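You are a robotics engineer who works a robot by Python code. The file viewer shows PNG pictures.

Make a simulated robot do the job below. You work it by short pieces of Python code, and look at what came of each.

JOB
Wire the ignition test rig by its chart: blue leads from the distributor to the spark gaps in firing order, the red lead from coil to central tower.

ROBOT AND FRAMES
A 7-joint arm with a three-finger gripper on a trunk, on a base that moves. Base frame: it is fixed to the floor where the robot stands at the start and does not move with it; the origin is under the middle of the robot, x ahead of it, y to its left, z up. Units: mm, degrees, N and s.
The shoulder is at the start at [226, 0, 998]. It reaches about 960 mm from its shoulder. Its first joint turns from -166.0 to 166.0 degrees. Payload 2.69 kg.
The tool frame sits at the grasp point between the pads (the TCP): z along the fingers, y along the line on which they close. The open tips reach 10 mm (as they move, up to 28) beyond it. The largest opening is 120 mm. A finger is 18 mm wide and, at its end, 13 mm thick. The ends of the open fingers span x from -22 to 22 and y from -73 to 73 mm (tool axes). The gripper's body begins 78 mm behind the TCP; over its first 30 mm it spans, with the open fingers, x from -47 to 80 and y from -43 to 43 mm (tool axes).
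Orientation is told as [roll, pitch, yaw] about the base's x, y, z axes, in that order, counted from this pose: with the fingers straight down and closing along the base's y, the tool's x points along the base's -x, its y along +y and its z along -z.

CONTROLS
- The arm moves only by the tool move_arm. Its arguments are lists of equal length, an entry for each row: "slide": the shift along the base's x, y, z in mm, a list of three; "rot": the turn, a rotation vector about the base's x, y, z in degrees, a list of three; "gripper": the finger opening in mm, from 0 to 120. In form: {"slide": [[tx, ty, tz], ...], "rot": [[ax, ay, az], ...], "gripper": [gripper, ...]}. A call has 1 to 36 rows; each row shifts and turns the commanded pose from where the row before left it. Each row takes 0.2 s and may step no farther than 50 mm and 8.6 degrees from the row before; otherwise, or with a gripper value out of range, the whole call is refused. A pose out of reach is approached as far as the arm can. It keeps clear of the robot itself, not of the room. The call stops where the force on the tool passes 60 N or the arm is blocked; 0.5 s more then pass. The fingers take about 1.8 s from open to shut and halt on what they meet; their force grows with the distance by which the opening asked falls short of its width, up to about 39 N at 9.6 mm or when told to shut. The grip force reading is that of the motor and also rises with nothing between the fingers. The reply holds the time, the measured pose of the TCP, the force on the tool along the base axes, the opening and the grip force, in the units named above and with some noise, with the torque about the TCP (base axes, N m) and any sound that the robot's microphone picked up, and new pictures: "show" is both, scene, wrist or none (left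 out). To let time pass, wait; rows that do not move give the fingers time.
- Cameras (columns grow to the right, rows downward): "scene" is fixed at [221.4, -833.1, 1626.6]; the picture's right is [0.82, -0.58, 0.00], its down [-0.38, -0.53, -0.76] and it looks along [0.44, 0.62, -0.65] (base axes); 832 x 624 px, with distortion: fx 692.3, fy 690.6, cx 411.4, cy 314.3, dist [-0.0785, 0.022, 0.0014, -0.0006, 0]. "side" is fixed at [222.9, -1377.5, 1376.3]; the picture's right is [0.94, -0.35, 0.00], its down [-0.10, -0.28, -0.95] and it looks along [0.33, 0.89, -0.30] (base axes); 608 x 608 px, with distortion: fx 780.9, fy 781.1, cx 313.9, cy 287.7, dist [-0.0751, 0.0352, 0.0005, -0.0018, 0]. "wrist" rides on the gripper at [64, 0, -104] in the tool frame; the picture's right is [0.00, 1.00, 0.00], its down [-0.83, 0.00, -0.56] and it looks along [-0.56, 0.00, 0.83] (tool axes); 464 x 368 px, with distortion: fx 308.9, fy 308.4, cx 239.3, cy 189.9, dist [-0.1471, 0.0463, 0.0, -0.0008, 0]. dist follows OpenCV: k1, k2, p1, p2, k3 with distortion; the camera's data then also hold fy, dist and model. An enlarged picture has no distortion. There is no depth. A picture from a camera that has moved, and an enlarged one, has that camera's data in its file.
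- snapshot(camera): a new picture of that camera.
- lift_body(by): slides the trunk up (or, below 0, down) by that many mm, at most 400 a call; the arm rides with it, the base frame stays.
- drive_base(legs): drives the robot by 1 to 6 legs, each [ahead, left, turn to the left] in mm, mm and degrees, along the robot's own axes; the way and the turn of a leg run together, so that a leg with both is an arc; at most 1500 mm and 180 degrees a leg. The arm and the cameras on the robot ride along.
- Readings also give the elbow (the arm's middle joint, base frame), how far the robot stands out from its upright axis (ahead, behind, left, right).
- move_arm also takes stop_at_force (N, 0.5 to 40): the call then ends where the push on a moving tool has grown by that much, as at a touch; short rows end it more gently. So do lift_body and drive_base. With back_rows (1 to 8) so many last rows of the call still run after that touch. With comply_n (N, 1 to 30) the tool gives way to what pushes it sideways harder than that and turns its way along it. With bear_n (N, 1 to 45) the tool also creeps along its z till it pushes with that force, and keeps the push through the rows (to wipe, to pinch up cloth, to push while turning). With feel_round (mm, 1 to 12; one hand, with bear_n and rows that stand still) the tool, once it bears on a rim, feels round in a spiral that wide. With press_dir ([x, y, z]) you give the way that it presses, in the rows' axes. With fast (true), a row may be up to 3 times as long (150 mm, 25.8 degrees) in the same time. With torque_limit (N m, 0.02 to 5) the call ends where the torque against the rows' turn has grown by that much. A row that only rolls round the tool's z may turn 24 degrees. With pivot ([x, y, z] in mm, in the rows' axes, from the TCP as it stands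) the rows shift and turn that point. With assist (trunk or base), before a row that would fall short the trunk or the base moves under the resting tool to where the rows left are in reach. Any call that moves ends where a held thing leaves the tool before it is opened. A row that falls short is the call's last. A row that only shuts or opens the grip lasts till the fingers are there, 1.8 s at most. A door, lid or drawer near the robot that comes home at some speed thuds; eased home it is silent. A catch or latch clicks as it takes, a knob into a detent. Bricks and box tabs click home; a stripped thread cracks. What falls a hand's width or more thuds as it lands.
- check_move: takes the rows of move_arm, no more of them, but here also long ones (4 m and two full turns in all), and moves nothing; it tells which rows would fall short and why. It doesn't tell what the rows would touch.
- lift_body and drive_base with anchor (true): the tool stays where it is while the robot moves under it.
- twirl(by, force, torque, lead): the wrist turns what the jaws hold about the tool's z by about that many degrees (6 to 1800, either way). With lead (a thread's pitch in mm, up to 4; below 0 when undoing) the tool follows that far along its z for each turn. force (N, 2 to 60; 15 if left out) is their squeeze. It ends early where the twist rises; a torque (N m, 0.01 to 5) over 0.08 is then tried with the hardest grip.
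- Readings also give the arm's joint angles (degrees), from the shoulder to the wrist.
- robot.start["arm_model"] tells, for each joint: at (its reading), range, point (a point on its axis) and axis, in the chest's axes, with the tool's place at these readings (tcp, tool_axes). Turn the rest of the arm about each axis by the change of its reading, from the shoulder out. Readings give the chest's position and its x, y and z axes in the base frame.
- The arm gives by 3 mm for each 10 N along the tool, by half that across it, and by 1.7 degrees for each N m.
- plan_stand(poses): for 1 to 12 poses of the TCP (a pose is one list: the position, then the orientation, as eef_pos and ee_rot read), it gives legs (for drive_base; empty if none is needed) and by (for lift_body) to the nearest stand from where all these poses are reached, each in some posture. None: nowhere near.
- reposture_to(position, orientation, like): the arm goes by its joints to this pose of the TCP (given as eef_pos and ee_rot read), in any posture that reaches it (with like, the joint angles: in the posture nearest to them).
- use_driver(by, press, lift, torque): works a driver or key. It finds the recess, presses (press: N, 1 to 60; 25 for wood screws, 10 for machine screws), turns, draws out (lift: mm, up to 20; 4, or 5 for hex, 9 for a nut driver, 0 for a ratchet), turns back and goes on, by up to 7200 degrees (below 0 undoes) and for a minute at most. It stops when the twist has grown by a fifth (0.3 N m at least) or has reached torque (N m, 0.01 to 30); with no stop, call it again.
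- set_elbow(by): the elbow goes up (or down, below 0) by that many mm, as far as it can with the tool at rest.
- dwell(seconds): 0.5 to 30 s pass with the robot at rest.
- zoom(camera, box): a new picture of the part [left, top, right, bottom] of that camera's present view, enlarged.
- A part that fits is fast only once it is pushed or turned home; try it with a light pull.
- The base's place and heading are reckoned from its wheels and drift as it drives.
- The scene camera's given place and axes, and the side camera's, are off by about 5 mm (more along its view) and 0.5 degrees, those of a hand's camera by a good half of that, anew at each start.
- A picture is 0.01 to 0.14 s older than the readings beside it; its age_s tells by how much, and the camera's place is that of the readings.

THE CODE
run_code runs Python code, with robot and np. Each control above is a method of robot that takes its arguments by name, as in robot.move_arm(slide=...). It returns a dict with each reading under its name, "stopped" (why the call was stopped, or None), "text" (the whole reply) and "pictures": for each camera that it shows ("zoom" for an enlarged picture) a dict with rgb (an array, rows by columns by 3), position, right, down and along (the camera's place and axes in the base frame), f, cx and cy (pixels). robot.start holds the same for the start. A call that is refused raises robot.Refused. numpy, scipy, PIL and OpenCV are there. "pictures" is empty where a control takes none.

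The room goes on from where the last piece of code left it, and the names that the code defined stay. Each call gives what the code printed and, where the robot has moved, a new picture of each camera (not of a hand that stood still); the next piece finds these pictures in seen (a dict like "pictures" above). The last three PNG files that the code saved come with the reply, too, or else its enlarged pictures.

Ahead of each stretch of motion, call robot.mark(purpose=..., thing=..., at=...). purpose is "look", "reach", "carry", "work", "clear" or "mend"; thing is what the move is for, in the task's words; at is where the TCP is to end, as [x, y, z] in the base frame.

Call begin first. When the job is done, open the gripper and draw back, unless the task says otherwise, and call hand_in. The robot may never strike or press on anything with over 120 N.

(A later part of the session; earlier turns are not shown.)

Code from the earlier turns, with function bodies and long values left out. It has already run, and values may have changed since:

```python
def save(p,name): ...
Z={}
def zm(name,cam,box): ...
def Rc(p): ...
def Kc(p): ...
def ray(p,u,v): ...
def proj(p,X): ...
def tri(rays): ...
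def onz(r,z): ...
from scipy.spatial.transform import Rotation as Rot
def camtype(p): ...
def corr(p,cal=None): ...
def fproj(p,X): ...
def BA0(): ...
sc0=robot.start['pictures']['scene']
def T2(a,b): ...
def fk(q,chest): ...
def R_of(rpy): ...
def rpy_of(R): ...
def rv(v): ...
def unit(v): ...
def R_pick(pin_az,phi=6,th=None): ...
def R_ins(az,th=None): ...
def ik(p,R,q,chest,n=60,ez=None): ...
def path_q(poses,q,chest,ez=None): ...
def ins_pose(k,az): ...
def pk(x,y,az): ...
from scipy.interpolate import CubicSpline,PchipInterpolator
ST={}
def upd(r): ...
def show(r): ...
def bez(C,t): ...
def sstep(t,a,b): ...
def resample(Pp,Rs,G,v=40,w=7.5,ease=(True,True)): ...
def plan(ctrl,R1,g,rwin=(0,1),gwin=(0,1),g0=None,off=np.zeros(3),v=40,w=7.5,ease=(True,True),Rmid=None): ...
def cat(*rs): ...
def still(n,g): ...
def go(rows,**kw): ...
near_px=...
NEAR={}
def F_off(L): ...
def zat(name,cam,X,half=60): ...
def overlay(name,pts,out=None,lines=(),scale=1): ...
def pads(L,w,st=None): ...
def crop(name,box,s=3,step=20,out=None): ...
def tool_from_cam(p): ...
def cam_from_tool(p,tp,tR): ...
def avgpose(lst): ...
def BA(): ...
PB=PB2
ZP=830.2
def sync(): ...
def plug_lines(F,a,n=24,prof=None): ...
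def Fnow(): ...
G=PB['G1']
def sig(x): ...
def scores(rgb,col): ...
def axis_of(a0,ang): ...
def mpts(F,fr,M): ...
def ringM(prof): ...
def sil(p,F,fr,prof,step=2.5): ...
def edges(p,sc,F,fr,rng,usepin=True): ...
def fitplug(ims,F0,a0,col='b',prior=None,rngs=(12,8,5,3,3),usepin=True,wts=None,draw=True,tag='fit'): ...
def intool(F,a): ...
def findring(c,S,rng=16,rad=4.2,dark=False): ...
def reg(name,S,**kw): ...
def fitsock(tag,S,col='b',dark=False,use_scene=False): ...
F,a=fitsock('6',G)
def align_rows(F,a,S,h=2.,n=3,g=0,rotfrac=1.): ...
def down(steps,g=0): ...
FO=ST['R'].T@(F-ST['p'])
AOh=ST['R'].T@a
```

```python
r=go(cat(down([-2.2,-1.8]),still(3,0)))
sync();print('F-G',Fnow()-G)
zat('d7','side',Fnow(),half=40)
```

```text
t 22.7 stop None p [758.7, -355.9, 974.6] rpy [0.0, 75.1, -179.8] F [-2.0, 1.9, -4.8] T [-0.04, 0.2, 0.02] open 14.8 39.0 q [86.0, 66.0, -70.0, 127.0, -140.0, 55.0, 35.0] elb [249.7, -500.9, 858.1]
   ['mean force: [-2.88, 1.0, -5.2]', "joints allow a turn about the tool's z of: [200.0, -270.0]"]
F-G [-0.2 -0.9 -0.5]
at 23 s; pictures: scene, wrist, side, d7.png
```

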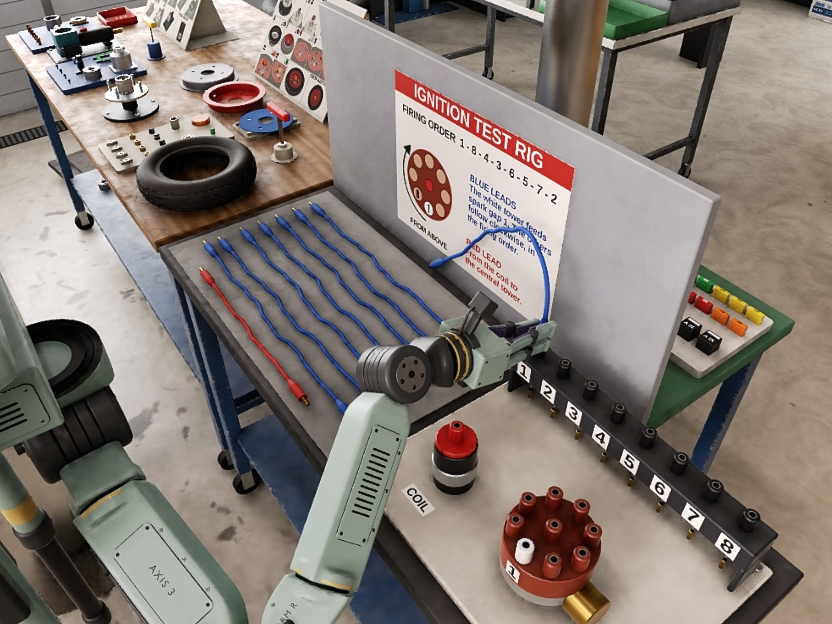

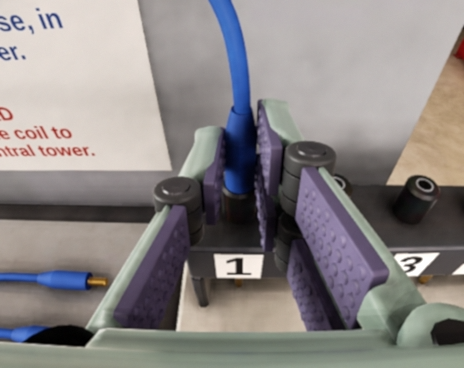

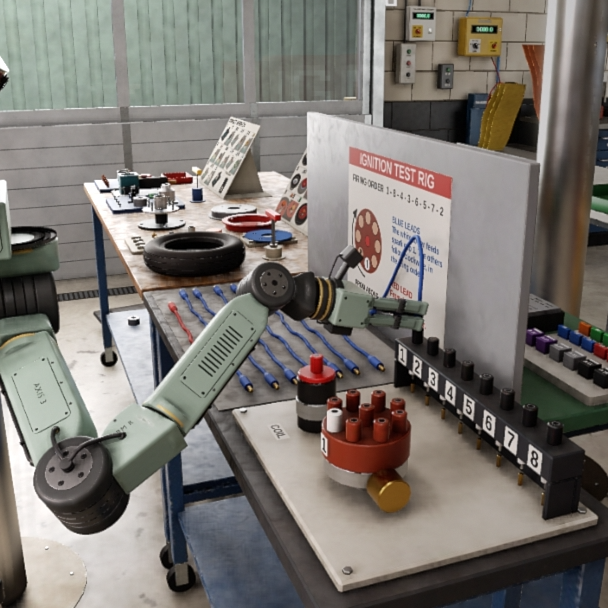

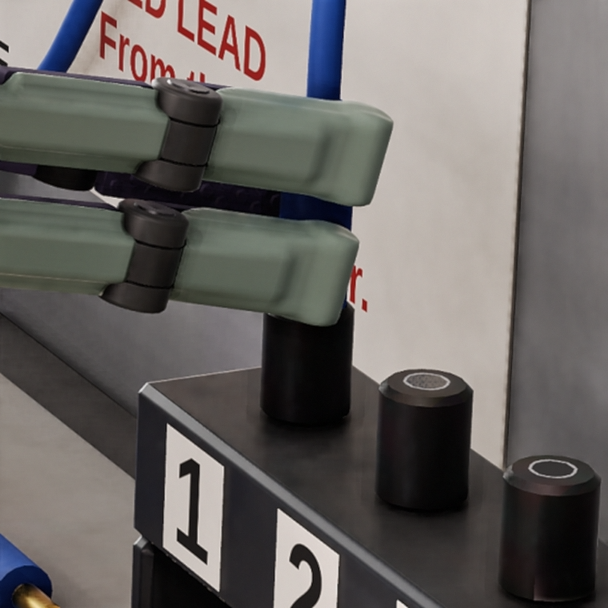

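```python
def release_rows(g=26,back=40):
    z=ST['R'][:,2];d=-unit([z[0],z[1],0])*back+np.array([0,0,8.])
    return dict(slide=[[0,0,-1.5],[0,0,0],(d*.3).tolist(),(d*.7).tolist()],rot=[[0,0,0]]*4,gripper=[g]*4)
robot.mark(purpose='clear',thing='blue lead in spark gap 1',at=(ST['p']+[-40,0,7]).tolist())
r=go(release_rows());sync()
zat('s8','scene',[815,-150,960],half=110);zat('d8','side',[815,-150,960],half=110)
```

```text
t 24.0 stop None p [718.4, -355.3, 982.6] rpy [-0.4, 75.9, 179.7] F [0.3, 0.8, -0.6] T [-0.03, 0.0, -0.02] open 25.6 0.1 q [92.0, 65.0, -69.0, 133.0, -137.0, 56.0, 35.0] elb [214.8, -502.7, 856.1]
   ["joints allow a turn about the tool's z of: [170.0, -270.0]"]
at 24 s; pictures: scene, wrist, side, s8.png, d8.png
```

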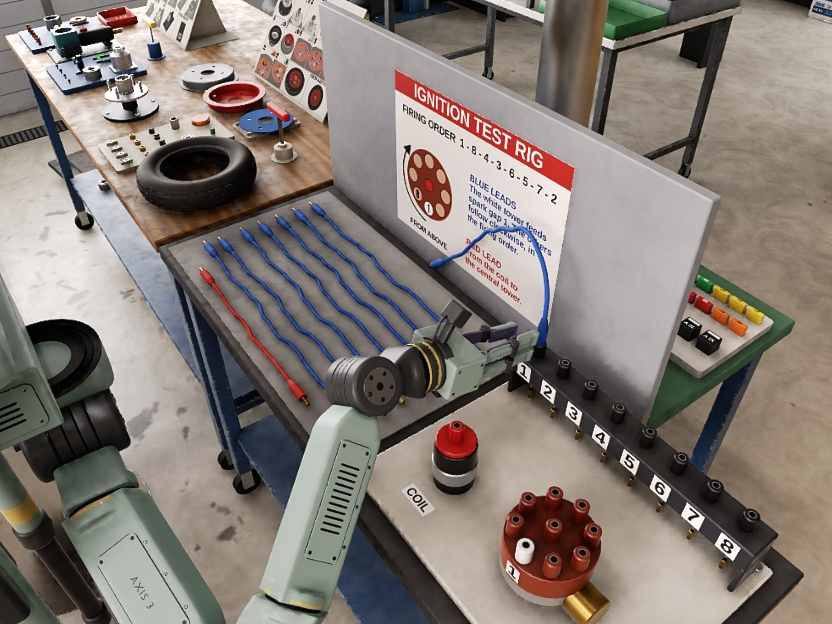

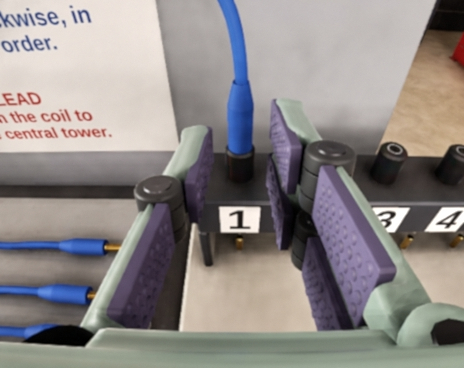

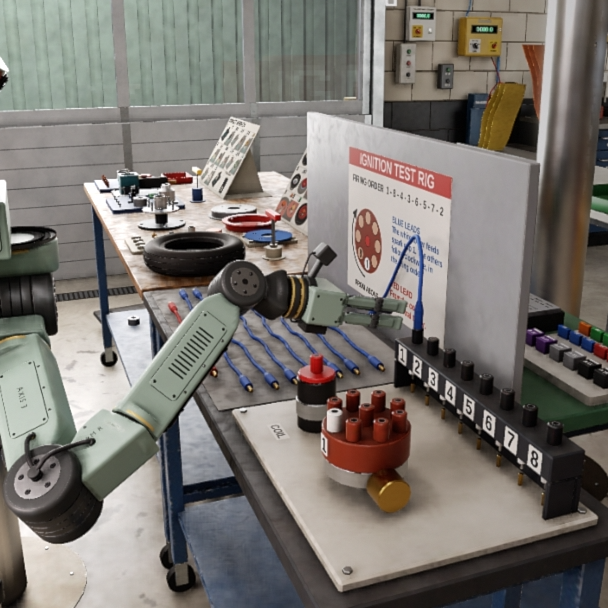

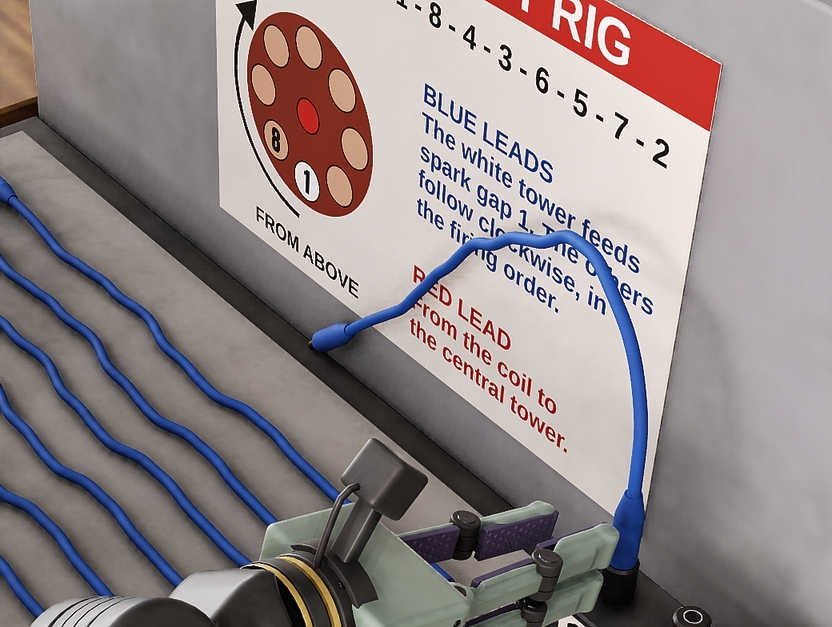

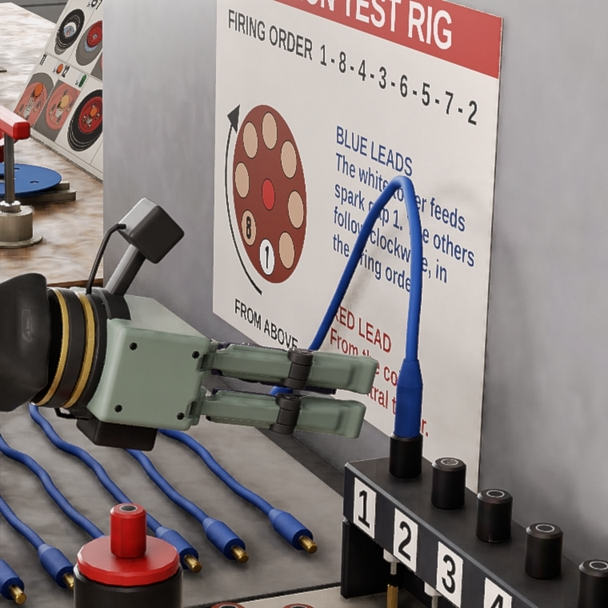

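```python
def curve3(ca,pa,cb,pb):
    "match two hand-traced polylines along the epipolar planes"
    ca,cb=corr(Z[ca]),corr(Z[cb]);pb=np.array(pb,float);t=np.linspace(0,len(pb)-1,300);pbb=PchipInterpolator(np.arange(len(pb)),pb)(t)
    rb=[ray(cb,*q) for q in pbb];j0=0
    for q in pa:
        ra=ray(ca,*q);n=unit(np.cross(ra[1],cb['position']-ca['position']));e=np.array([d@n for o,d in rb])
        js=[j for j in range(len(e)-1) if e[j]*e[j+1]<=0]
        print(q,[tri([ra,rb[j]])[0].round(0).tolist() for j in js])
curve3('s8',[(634,495),(640,420),(628,335),(598,263),(566,238),(520,239),(475,246),(440,276),(405,306),(350,331)],'d8',[(411,365),(414,300),(413,230),(409,195),(400,182),(385,195),(362,245),(345,285),(328,318),(314,348),(295,378),(280,392)])
print(onz(ray(corr(Z['s8']),310,346),821))
zat('s9','scene',[850,0,835],half=40);zat('d9','side',[850,0,835],half=40)
print('foot',T2((Z['sc_far'],701,37),(Z['sd_far'],560,171)), [onz(ray(corr(Z['s8']),*q),818.5) for q in [(38,117),(300,330),(515,505)]],[onz(ray(corr(Z['s8']),*q),822.5) for q in [(22,132),(490,512)]])
```

```text
(634, 495) [[784.0, -355.0, 987.0], [714.0, -415.0, 1067.0]]
(640, 420) [[787.0, -350.0, 1030.0], [735.0, -394.0, 1085.0]]
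(628, 335) [[798.0, -324.0, 1060.0], [769.0, -350.0, 1089.0]]
(598, 263) []
(566, 238) [[851.0, -225.0, 1041.0], [826.0, -249.0, 1064.0]]
(520, 239) [[903.0, -138.0, 972.0], [836.0, -207.0, 1036.0]]
(475, 246) [[957.0, -42.0, 893.0], [853.0, -154.0, 996.0]]
(440, 276) [[855.0, -123.0, 957.0]]
(405, 306) [[855.0, -94.0, 918.0]]
(350, 331) [[860.0, -35.0, 861.0]]
[861.4  10.3 821. ]
foot (array([870.4, 387.2, 818.1]), [0.22516917978448722, 0.22516917978453496]) [array([868.5, 383.6, 818.5]), array([868.7,  31.6, 818.5]), array([ 868.7, -191.7,  818.5])] [array([843.4, 365.2, 822.5]), array([ 848.9, -190.8,  822.5])]
at 24 s; pictures: s9.png, d9.png
```

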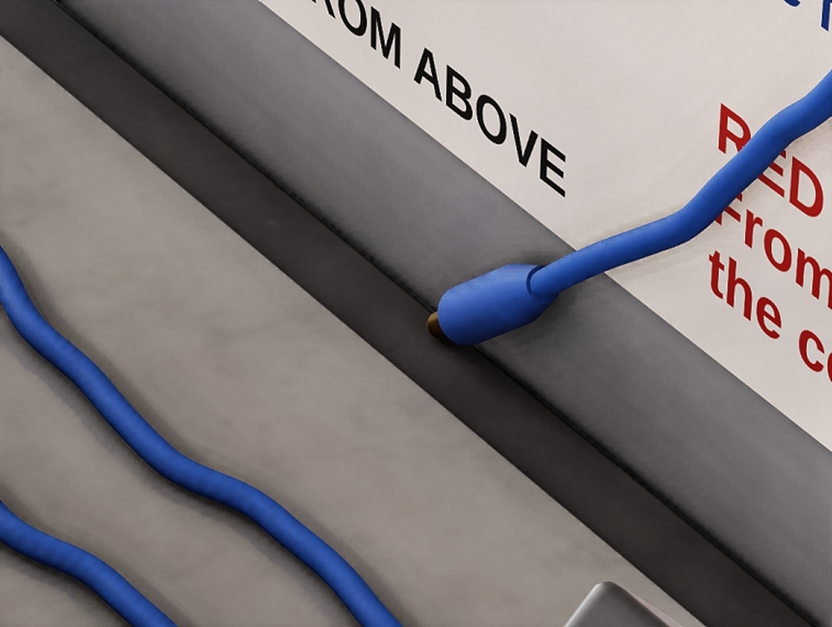

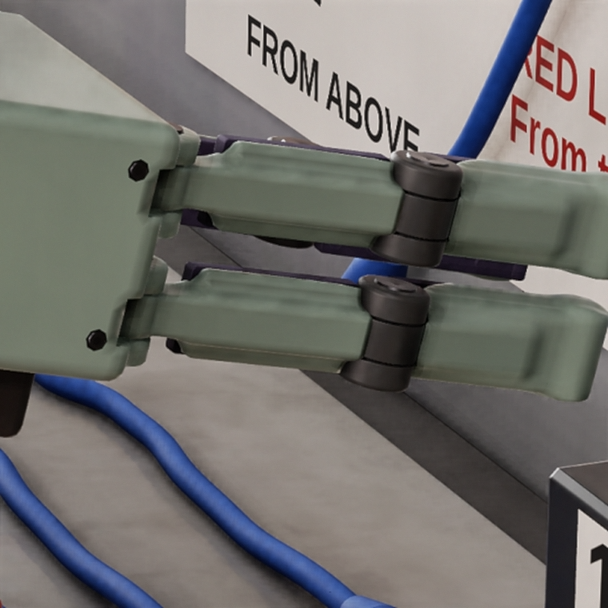

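```python
PROF=[(-16,2.6),(-15.2,3.35),(0,3.35),(0,7.4),(30,7.4),(44,4.7)]
def go(rows,free=True,**kw):
    p=ST['p']+np.sum(rows['slide'],0);R=ST['R']
    for w in rows['rot']: R=rv(w)@R
    r=upd(robot.move_arm(**rows,**kw));sync()
    if free and r['stopped'] is None and np.linalg.norm(p-ST['p'])<3:
        ST['p']=.65*ST['p']+.35*p;ST['R']=Rot.from_matrix([ST['R'],R]).mean([.65,.35]).as_matrix()
    show(r);return r
def show(r):
    ex=[l for l in r['text'].split('\n') if not any(l.startswith(s) for s in ['clock','eef_pos','ee_rot','force:','torque','opening','gripper_force','joint','elbow','robot x','stands out','chest','trunk travel'])]
    print('t',r['clock'],'p',r['eef_pos'],'rpy',r['ee_rot'],'F',r['force'],'open',r['opening'],r['gripper_force'],'q',np.round(r['joint angles']).astype(int).tolist(),'elb',np.round(r['elbow']).astype(int).tolist(),ex or '')
def wcam(name):
    "hand picture tied to the filtered tool pose"
    Z[name]=cam_from_tool(Z[name],ST['p'],ST['R']);return Z[name]
def hdir(az): return np.array([np.cos(np.radians(az)),np.sin(np.radians(az)),0])
FP=np.array([-22.5,0,30.3])
for k,(im,a_,b_) in near_px.items():
    A=onz(ray(corr(Z[im]),*a_),ZP);B=onz(ray(corr(Z[im]),*b_),ZP);aa=unit(B-A);NEAR[k]=(A+16*aa,aa)
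def az_of(a): return np.degrees(np.arctan2(-a[1],-a[0]))
def reach_near(k,split=None,ctrl=None):
    Fp,a=NEAR[k];Rp=R_pick(az_of(a),6);hov=Fp+[0,0,38];F0=ST['p']+ST['R']@FP
    rows,Pn,Rn=plan(ctrl or [F0+[-25,30,35],hov+[-15,-10,90],hov],Rp,22,g0=26,off=FP,v=45,w=8.2,rwin=(0,.97))
    print(len(rows['slide']),robot.check_move(**rows)['text'])
    return rows,Pn
rows,Pn=reach_near('b7')
robot.mark(purpose='reach',thing='blue lead for spark gap 2',at=(Pn[-1]-[0,0,38]).tolist())
n=len(rows['slide'])//2+1
r=go({k:v[:n] for k,v in rows.items()});rest={k:v[n:] for k,v in rows.items()}
el=r['elbow']
if el[2]>960 or el[0]<330:
    r=go(rest)
    zm('w10','wrist',[150,30,310,190]);wcam('w10')
```

```text
18 every row is in reach
t 26.7 p [744.3, -260.7, 986.4] rpy [23.6, 19.1, -118.1] F [0.0, 1.2, -0.1] open 23.7 0.0 q [69, 102, -70, 107, -88, 80, -17] elb [348, -486, 1083] 
t 28.6 p [775.4, -203.4, 892.1] rpy [6.2, -14.8, -92.7] F [0.5, 0.2, 0.4] open 21.9 0.1 q [42, 107, -90, 87, -88, 97, -44] elb [472, -373, 1102] 
w10 (374, 464, 3) 684.6 253.6 373.4
at 29 s; pictures: scene, wrist, side, w10.png
```

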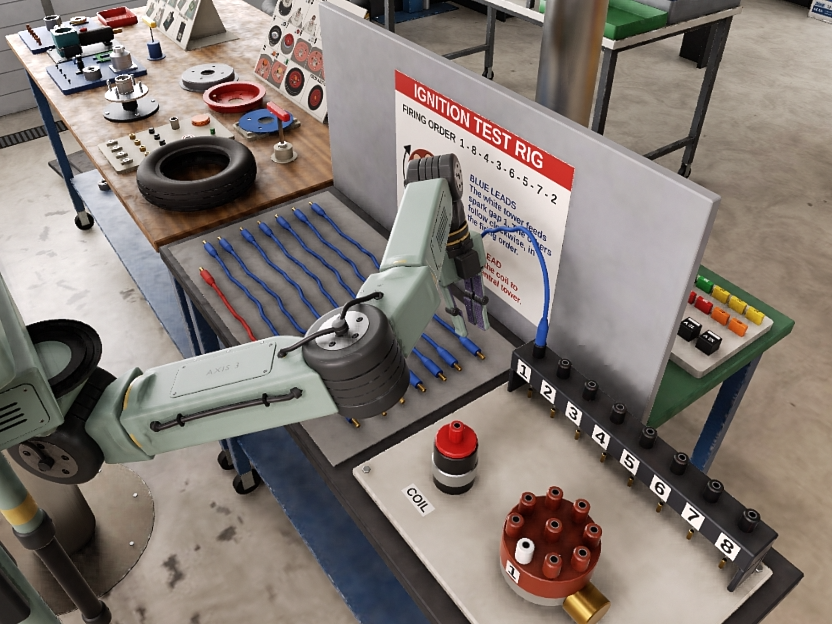

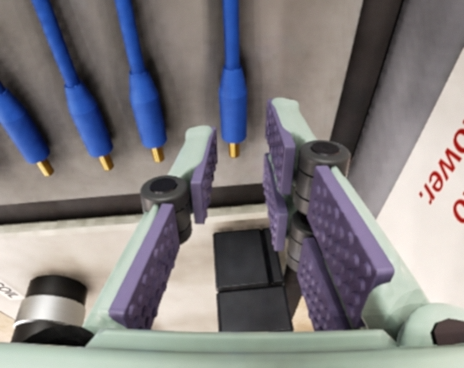

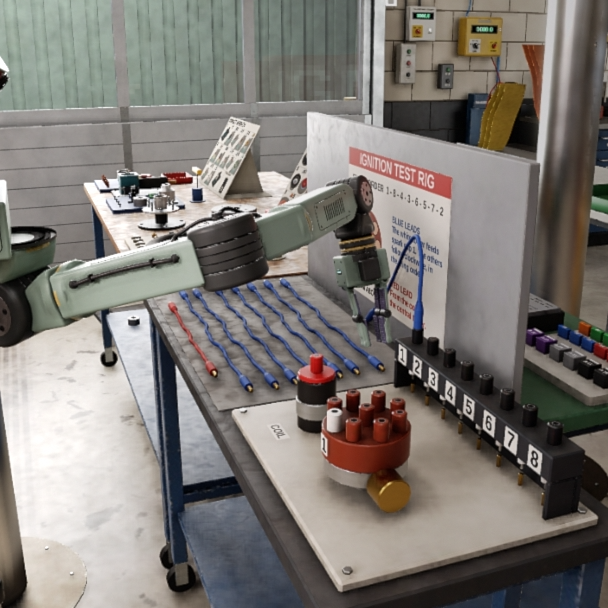

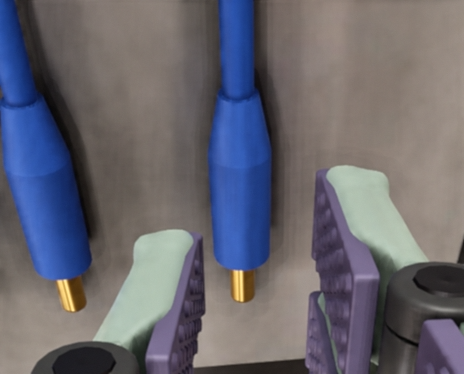

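```python
def fitflat(name,k,col='b'):
    F0,a0=NEAR[k]
    F,a,info=fitplug([name],F0,a0,col,prior=lambda F,a:np.r_[(F[:2]-F0[:2])/3,(F[2]-ZP)*50,a[2]*3000,(a-a0)[:2]*20])
    print('plug',F,'diff',F-F0,'az %.1f'%az_of(a),info);return F,a
def grasp_flat(F,a,phi=6):
    Rp=R_pick(az_of(a),phi)
    rows,Pn,Rn=plan([F+[0,0,22],F+[0,0,.3]],Rp,21,g0=22,rwin=(0,.7),off=FP,v=16)
    r=go(cat(rows,dict(slide=[[0,0,-1.],[0,0,0],[0,0,0],[0,0,0]],rot=[[0,0,0]]*4,gripper=[0]*4)),free=False)
    global FO,AOh
    FO=ST['R'].T@(F-ST['p']);AOh=ST['R'].T@a;print('in hand',intool(F,a));return r
def plan_carry(ctrl,psi,dh=0,rwin=(.04,.92),rollwin=None,v=32,w=7.5):
    R0=ST['R'];a0=R0@AOh;up=np.array([0,0,1.]);R1=R_ins(psi);w_=np.cross(R1@AOh,up);R1=Rot.from_rotvec(w_).as_matrix()@R1
    ax=unit(np.cross(a0,up));e=np.arccos(a0@up);Rp=Rot.from_rotvec(ax*e).as_matrix()
    rho=Rot.from_matrix(R1@(Rp@R0).T).as_rotvec()[2];dh=np.radians(dh)
    t=np.linspace(0,1,301);Q=bez([Fnow()]+list(ctrl),t)
    f=lambda a,b:.5*sstep(t,a,b)+.5*np.clip((t-a)/(b-a),0,1)
    u=f(*rwin)[:,None];u2=u if rollwin is None else f(*rollwin)[:,None]
    Rs=Rot.from_rotvec(u*up*dh)*Rot.from_rotvec(u*ax*e)*Rot.from_rotvec(u2*a0*(rho-dh))*Rot.from_matrix(R0)
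    rows,Pn,Rn=resample(Q-Rs.apply(FO),Rs,0*t,v,w)
    print(len(rows['slide']),'roll %.0f'%np.degrees(rho),robot.check_move(**rows)['text'] if len(rows['slide'])<=36 else '')
    return rows,Pn,Rn
F,a=fitflat('w10','b7')
if np.linalg.norm(F-NEAR['b7'][0])<3:
    r=grasp_flat(F,a)
    zm('w11','wrist',[170,95,310,255])
    S=PB['G2'];rows,Pn,Rn=plan_carry([Fnow()+[0,0,130],[757,-290,1050],[745,-410,1060],S+[0,0,75],S+[0,0,27]],25)
    print((Pn+Rn.apply(FO)).round(0)[::2])
```

```text
plug [ 778.1 -232.1  830.2] diff [ 0.1 -0.9  0. ] az -90.7 {'n': [194], 'med': 0.23}
t 30.7 p [776.3, -203.5, 855.1] rpy [6.4, -15.1, -92.6] F [0.2, -0.8, 0.7] open 14.6 39.0 q [42, 104, -93, 89, -90, 95, -42] elb [480, -379, 1087] ['mean force: [0.31, -0.11, 0.22]']
in hand (array([-21.4,  -0.4,  30.6]), 'tilt 15.2 side -0.1')
w11 (374, 464, 3) 706.9 230.1 222.4
20 roll -58 every row is in reach
[[ 778. -232.  830.]
 [ 778. -234.  862.]
 [ 774. -245.  919.]
 [ 769. -270.  969.]
 [ 765. -299. 1002.]
 [ 762. -328. 1021.]
 [ 762. -356. 1030.]
 [ 766. -379. 1029.]
 [ 772. -397. 1017.]
 [ 781. -405.  989.]
 [ 782. -405.  972.]]
at 31 s; pictures: scene, wrist, side, fit.png, w11.png
```

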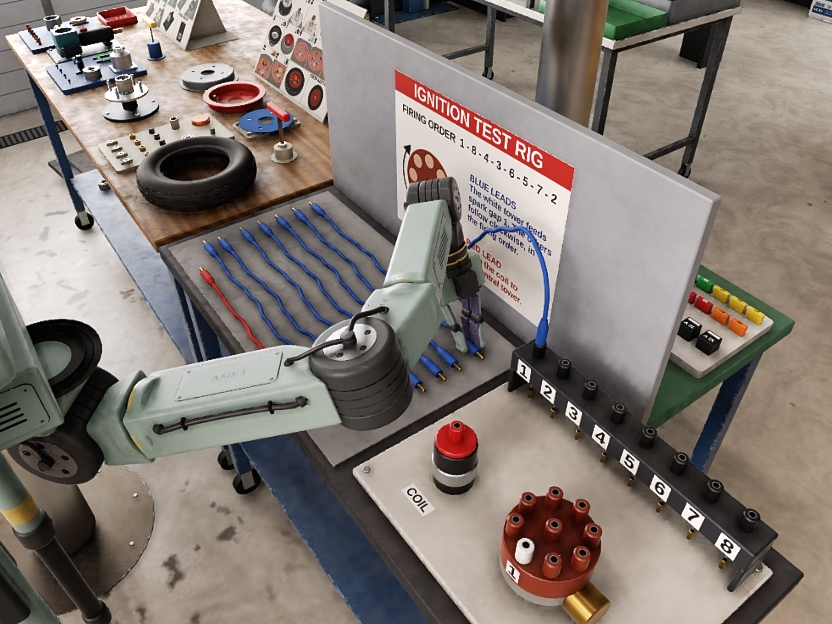

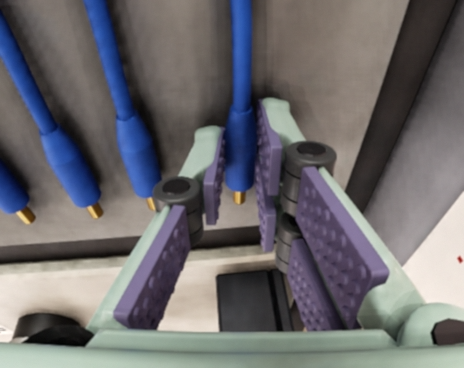

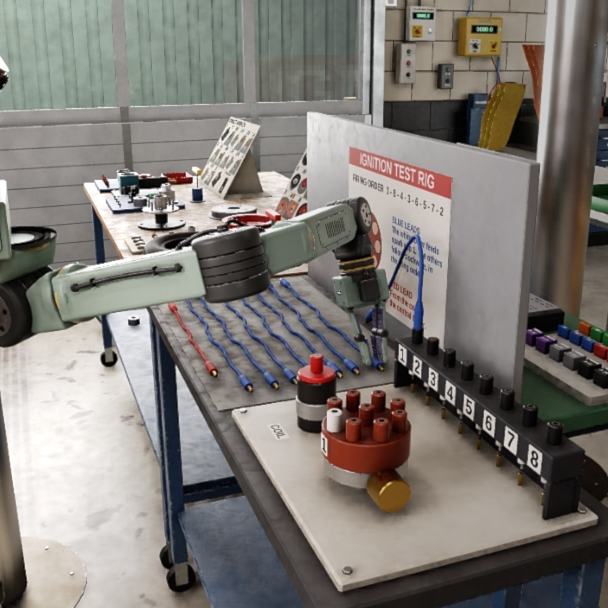

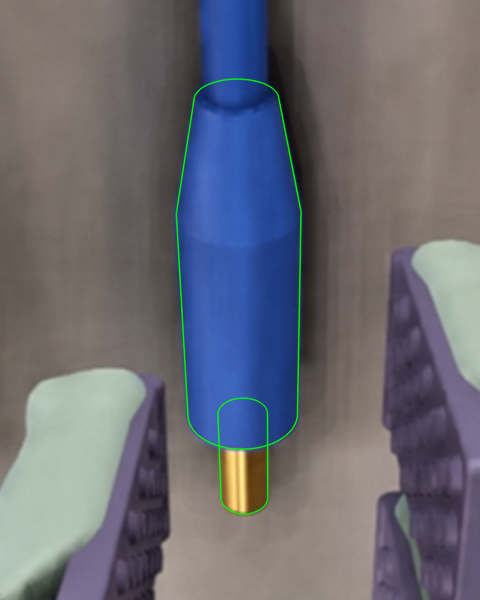

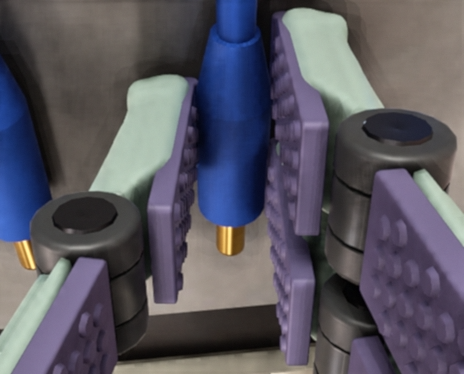

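```python
def look_sock(tag,S,col='b',dark=False,use_scene=False):
    zm('w'+tag,'wrist',[170,95,310,255]);wcam('w'+tag);zat('d'+tag,'side',S+[0,0,30],half=45)
    if use_scene: zat('s'+tag,'scene',S+[0,0,30],half=45)
    return fitsock(tag,S,col,dark,use_scene)
def fitsock(tag,S,col='b',dark=False,use_scene=False):
    cw,uv,e,sc=reg('w'+tag,S,dark=dark);print('wrist ring',uv,'shift',e,round(sc))
    F,a,info=fitplug([cw],Fnow(),ST['R']@AOh,col,draw=False,prior=lambda F,a:np.r_[(F-Fnow())/[.3,.3,.3],(a-ST['R']@AOh)*57.3/1.]);print('wrist+grasp',intool(F,a),F-16*a-S,a*57.3,info)
    F,a,info=fitplug([cw,'d'+tag]+(['s'+tag] if use_scene else []),F,a,col,rngs=(10,6,4,3,3),wts=[.7,1,1]);print('both',intool(F,a),'tip-socket',F-16*a-S,'lean',a*57.3,info)
    return F,a
rows,Pn,Rn=plan_carry([Fnow()+[0,0,130],[745,-290,1050],[728,-410,1060],S+[0,0,75],S+[0,0,27]],25)
robot.mark(purpose='carry',thing='blue lead to spark gap 2',at=(Pn[-1]-[0,0,27]).tolist())
r=go(rows)
F,a=look_sock('12',S)
```

```text
20 roll -58 every row is in reach
t 35.0 p [761.4, -414.9, 1001.1] rpy [-0.4, 75.2, -155.6] F [-0.3, 0.0, -0.5] open 14.6 38.8 q [88, 68, -61, 104, -83, 50, -21] elb [244, -511, 883] 
w12 (374, 464, 3) 706.9 230.1 222.4
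wrist ring [232.2 273.4] shift [-0.   0.5  0.2] 111
wrist+grasp (array([-22.4,  -0.8,  30.6]), 'tilt 13.7 side 0.2') [-0.2  0.4 10.2] [ 1.2  0.4 57.3] {'n': [173], 'med': 0.6}
both (array([-22. ,  -0.8,  30.1]), 'tilt 15.3 side 0.2') tip-socket [-0.2  0.5 10.8] lean [-0.2 -0.3 57.3] {'n': [165, 94], 'med': 0.48}
at 35 s; pictures: scene, wrist, side, w12.png, d12.png, fit.png
```

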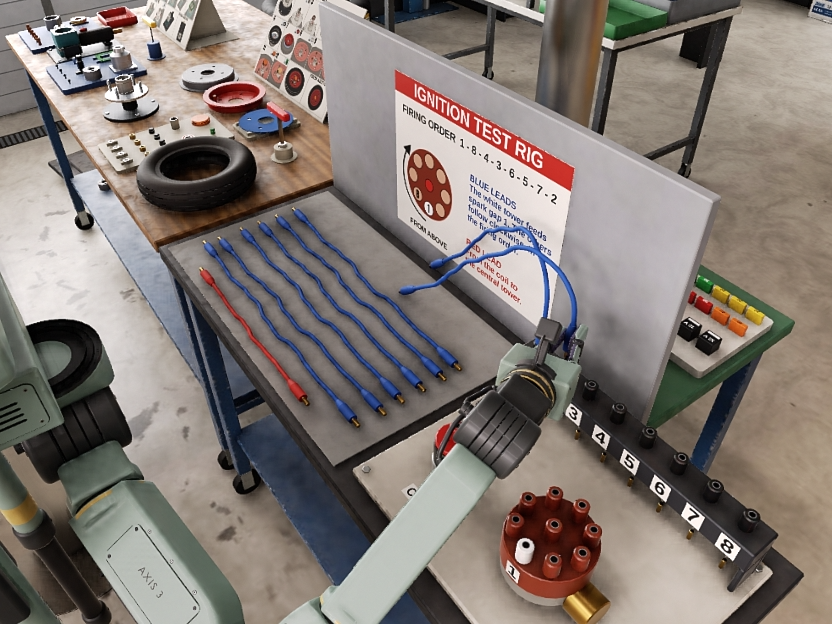

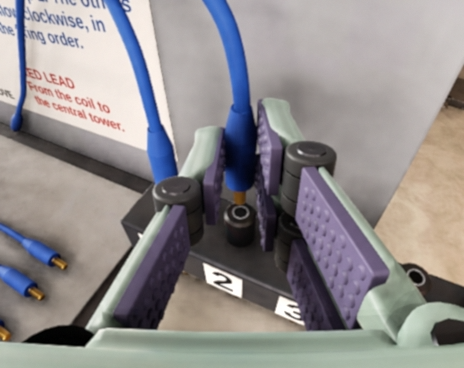

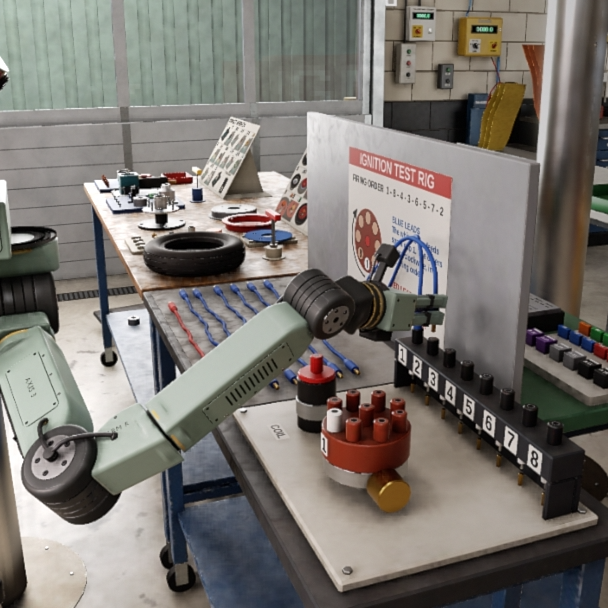

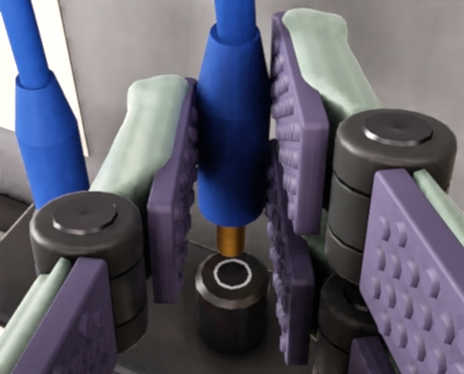

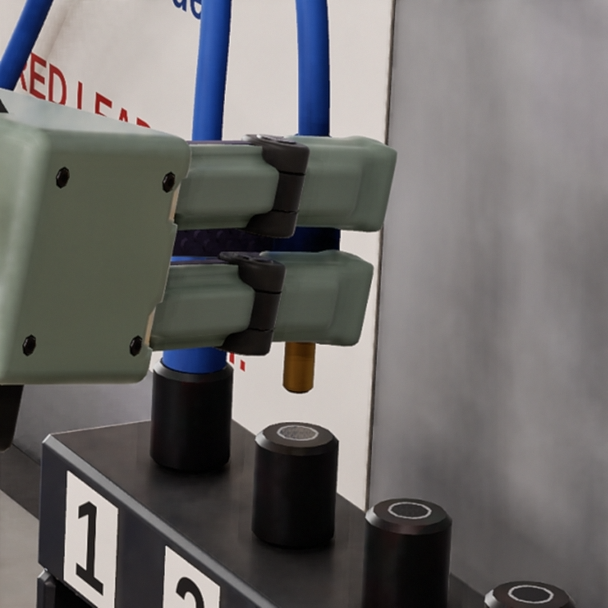

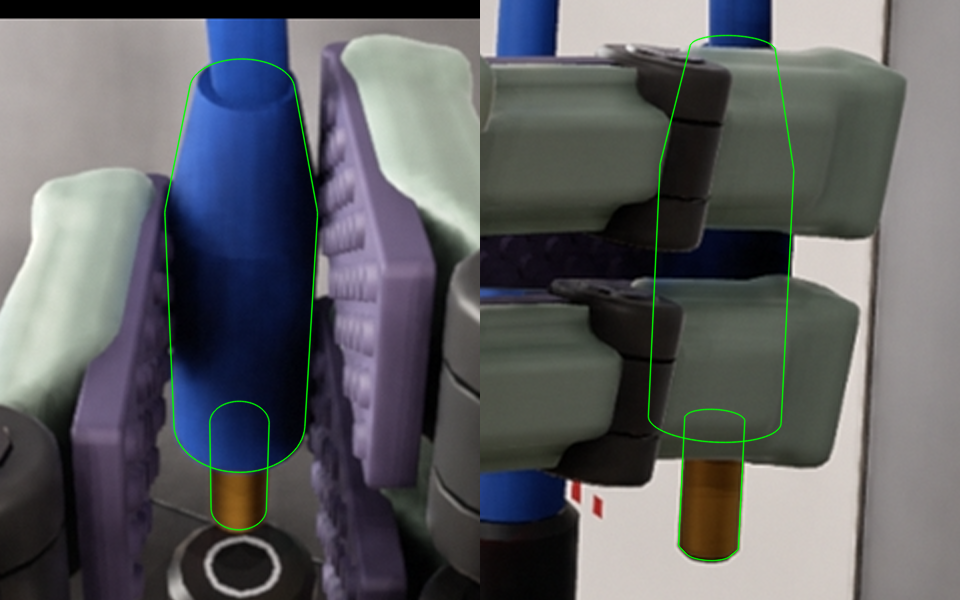

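```python
def meanF(r):
    for l in r['text'].split('\n'):
        if l.startswith('mean force'): return np.array(eval(l.split(':')[1]))
    return np.array(r['force'])
def insert(F,a,S,thing,extra=7.):
    global FO,AOh
    FO=ST['R'].T@(F-ST['p']);AOh=ST['R'].T@a
    robot.mark(purpose='work',thing=thing,at=(ST['p']+S-F).tolist())
    r=go(cat(align_rows(F,a,S),down([2.5,2.5,2.5])),free=False,stop_at_force=7)
    print(' depth',Fnow()-S)
    if r['stopped'] or Fnow()[2]-S[2]>14: print('NOT IN');return False
    n=10.5+extra
    r=go(down([3,3,3,2.5,2]+[(n-13.5)/2]*2),free=False,stop_at_force=22);print(' depth',Fnow()-S)
    if 'snap' not in r['text']: print('NO SNAP');return False
    return pull(S,r)
def pull(S,r):
    up=(r['force'][2]+4.8)/2.0
    r=go(cat(down([-up*.5,-up*.35,-up*.15]),still(2,0)),free=False);print(' pull',meanF(r),Fnow()-S)
    return bool(r['force'][2]<-2.5 and Fnow()[2]-S[2]<1.8)
def release(thing,g=26,back=40):
    rows=release_rows(g,back)
    robot.mark(purpose='clear',thing=thing,at=(ST['p']+np.sum(rows['slide'],0)).tolist());return go(rows,free=False)
ok=insert(F,a,S,'blue lead into spark gap 2');print(ok)
if ok: release('blue lead in spark gap 2')
```

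```text
t 36.8 p [760.5, -415.9, 985.5] rpy [1.3, 74.9, -153.9] F [2.1, -0.4, 2.4] open 14.6 38.6 q [88, 67, -62, 104, -83, 50, -22] elb [237, -508, 871] 
 depth [-0.9  0.1 11.1]
t 38.5 p [760.4, -416.1, 974.3] rpy [1.8, 75.8, -153.3] F [3.8, 1.3, 13.5] open 14.6 38.9 q [88, 65, -63, 105, -84, 48, -24] elb [236, -500, 860] ['heard: snap']
 depth [-0.3 -0.   0.2]
t 39.6 p [760.9, -415.6, 974.2] rpy [0.7, 74.4, -154.5] F [-0.7, -0.3, -5.7] open 14.6 38.7 q [88, 66, -63, 104, -84, 50, -23] elb [235, -505, 871] ['mean force: [-0.5, 0.24, -3.66]']
 pull [-0.5  0.2 -3.7] [-1.  -0.3 -0.5]
True
t 40.9 p [724.7, -431.1, 982.6] rpy [0.5, 74.7, -154.6] F [0.1, 0.3, -0.1] open 25.6 0.1 q [93, 65, -62, 107, -81, 52, -24] elb [207, -507, 862]
at 41 s; pictures: scene, wrist, side
```

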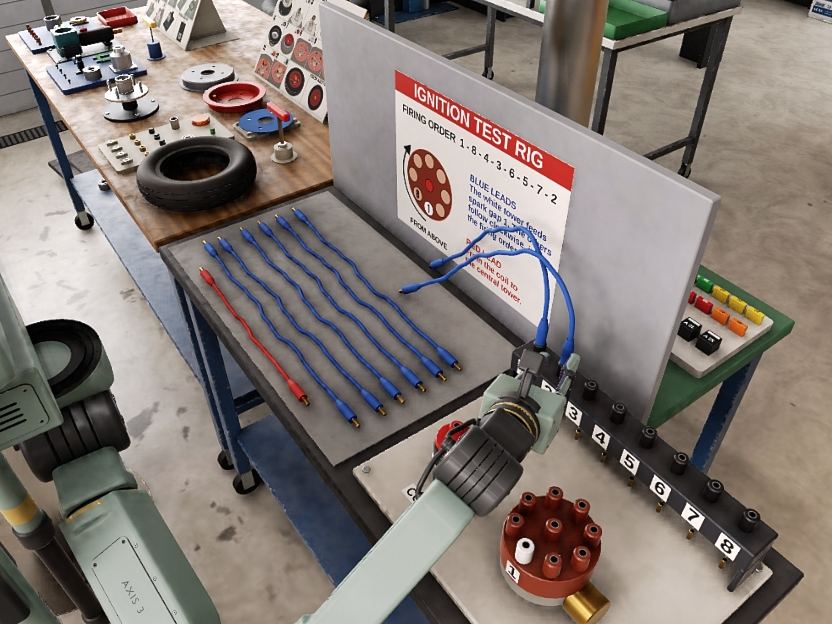

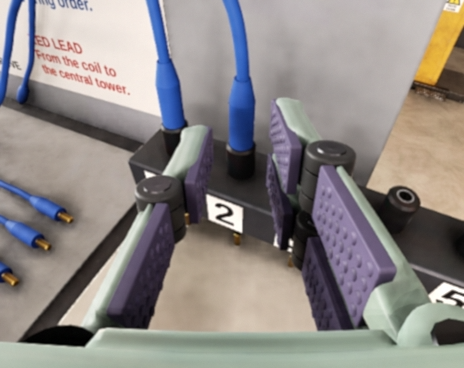

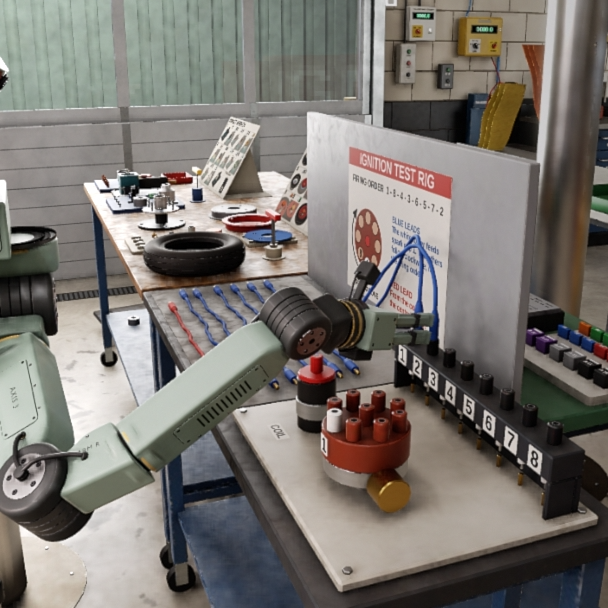

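```python
def near_lead(k,n,ctrlf,psi,dh,col='b',rctrl=None,name=None,S=None,dark=False):
    S=PB['G%d'%n] if S is None else S;name=name or 'blue lead for spark gap %d'%n
    rows,Pn=reach_near(k,ctrl=rctrl)
    robot.mark(purpose='reach',thing=name,at=(Pn[-1]-[0,0,38]).tolist());r=go(rows)
    if r['stopped']: return None
    zm('wp%d'%n,'wrist',[150,30,310,190]);wcam('wp%d'%n)
    F,a=fitflat('wp%d'%n,k,col)
    if np.linalg.norm(F-NEAR[k][0])>3.5: return None
    r=grasp_flat(F,a)
    if not 13<r['opening']<16: return None
    rows,Pn,Rn=plan_carry(ctrlf(Fnow(),S),psi,dh)
    robot.mark(purpose='carry',thing=name,at=(Pn[-1]-[0,0,27]).tolist());r=go(rows)
    if r['stopped']: return None
    return look_sock('g%d'%n,S,col,dark)
print(onz(ray(corr(sc0),400,291),826))
res=near_lead('b6',3,lambda F,S:[F+[0,0,130],[722,-320,1050],[715,-470,1050],S+[-5,0,70],S+[0,0,27]],20,5)
```

```text
[769.5 -22.2 826. ]
16 every row is in reach
t 44.3 p [728.9, -200.8, 890.7] rpy [5.9, -14.9, -92.8] F [0.7, -0.3, -0.8] open 22.0 0.0 q [47, 109, -89, 98, -85, 97, -38] elb [453, -396, 1116] 
wp3 (374, 464, 3) 684.6 253.6 373.4
plug [ 731.5 -230.4  830.2] diff [ 0.2 -0.6  0. ] az -91.2 {'n': [194], 'med': 0.25}
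t 46.4 p [730.1, -201.5, 853.3] rpy [6.5, -14.8, -92.9] F [2.9, -0.2, 5.2] open 15.1 39.0 q [47, 106, -92, 99, -88, 94, -36] elb [455, -399, 1098] ['mean force: [3.15, -0.11, 4.0]']
in hand (array([-21.6,  -0.9,  29.9]), 'tilt 14.9 side 0.0')
20 roll -63 every row is in reach
t 50.8 p [760.5, -462.5, 1000.6] rpy [0.1, 74.9, -159.8] F [-0.2, 0.5, 0.3] open 15.1 38.7 q [89, 69, -60, 100, -83, 50, -22] elb [233, -513, 884] 
wg3 (374, 464, 3) 706.9 230.1 222.4
wrist ring [232.8 270.2] shift [-0.4  0.1 -0.2] 98
wrist+grasp (array([-22.6,  -0.4,  29.9]), 'tilt 14.4 side -0.0') [-0.5  0.3  9.7] [ 0.6  0.3 57.3] {'n': [171], 'med': 0.48}
both (array([-22.3,  -0.4,  29.6]), 'tilt 14.9 side -0.0') tip-socket [-0.6  0.3 10.1] lean [ 0.1  0.2 57.3] {'n': [168, 93], 'med': 0.41}
at 51 s; pictures: scene, wrist, side, wg3.png, dg3.png, fit.png
```

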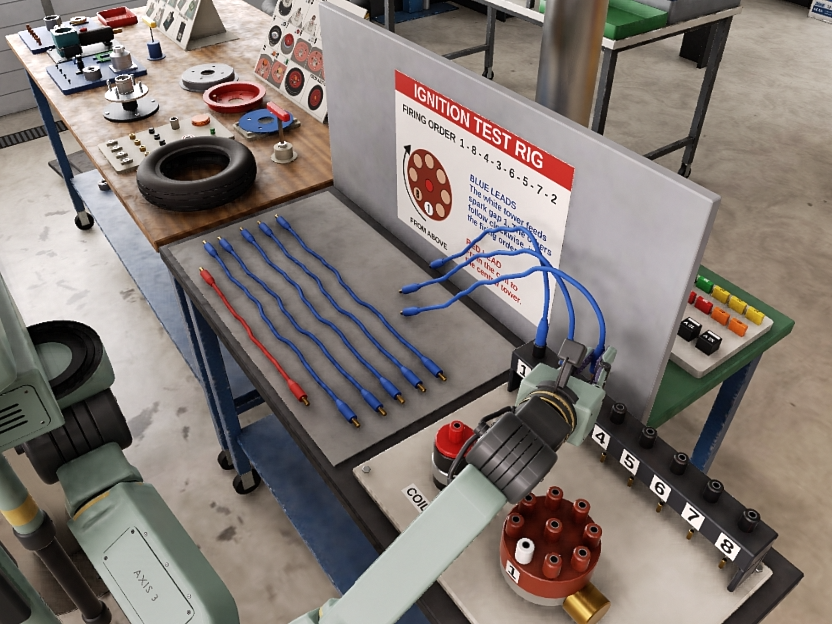

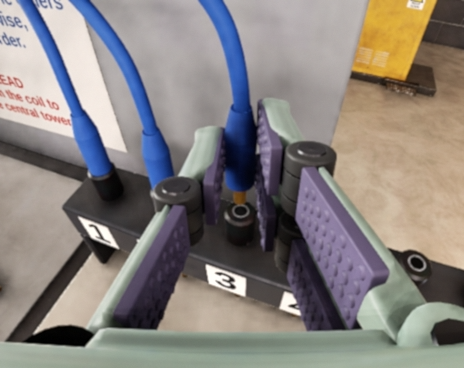

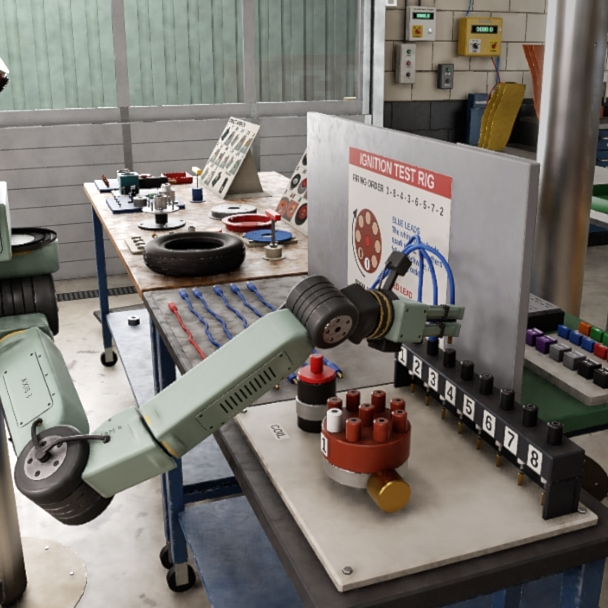

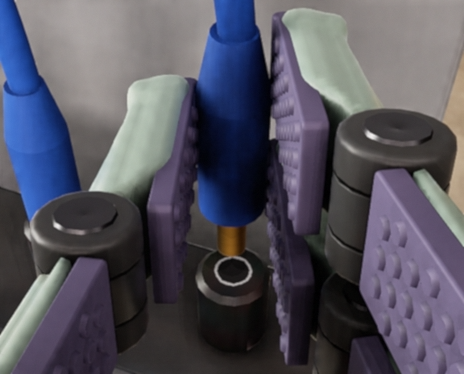

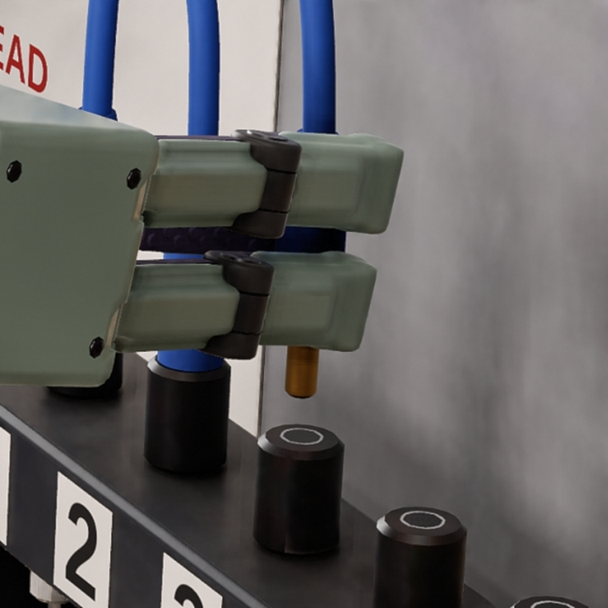

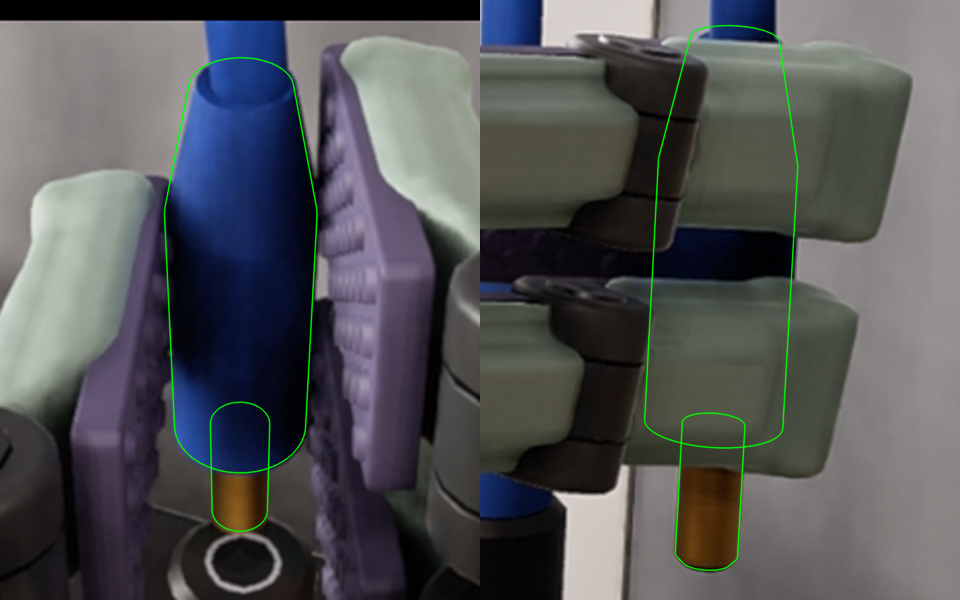

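```python
ok=insert(*res,PB['G3'],'blue lead into spark gap 3');print(ok)
if ok:
    release('blue lead in spark gap 3')
    print('foot3',onz(ray(corr(sc0),401,314),826))
    res=near_lead('b5',4,lambda F,S:[F+[0,0,130],[690,-350,1050],[685,-530,1050],S+[-10,0,70],S+[0,0,27]],15,10)
```

```text
t 52.3 p [760.5, -463.9, 986.3] rpy [-0.6, 75.4, -160.3] F [-0.2, -0.6, 1.7] open 15.1 39.2 q [89, 67, -61, 100, -84, 50, -23] elb [231, -508, 872] 
 depth [-0.5  0.  12. ]
t 54.1 p [759.0, -464.8, 974.0] rpy [-0.3, 76.2, -160.0] F [0.6, 0.4, 11.8] open 15.1 38.6 q [90, 65, -62, 101, -84, 49, -25] elb [230, -504, 861] ['heard: snap']
 depth [-1.  -0.3 -0.5]
t 55.3 p [761.8, -464.6, 973.8] rpy [-0.7, 75.1, -160.4] F [-0.2, 0.0, -1.8] open 15.1 38.6 q [89, 66, -62, 101, -84, 49, -24] elb [227, -504, 866] ['mean force: [-0.09, 0.06, -2.05]']
 pull [-0.1  0.1 -2. ] [ 0.2 -0.9 -0.7]
False
at 55 s; pictures: scene, wrist, side
```

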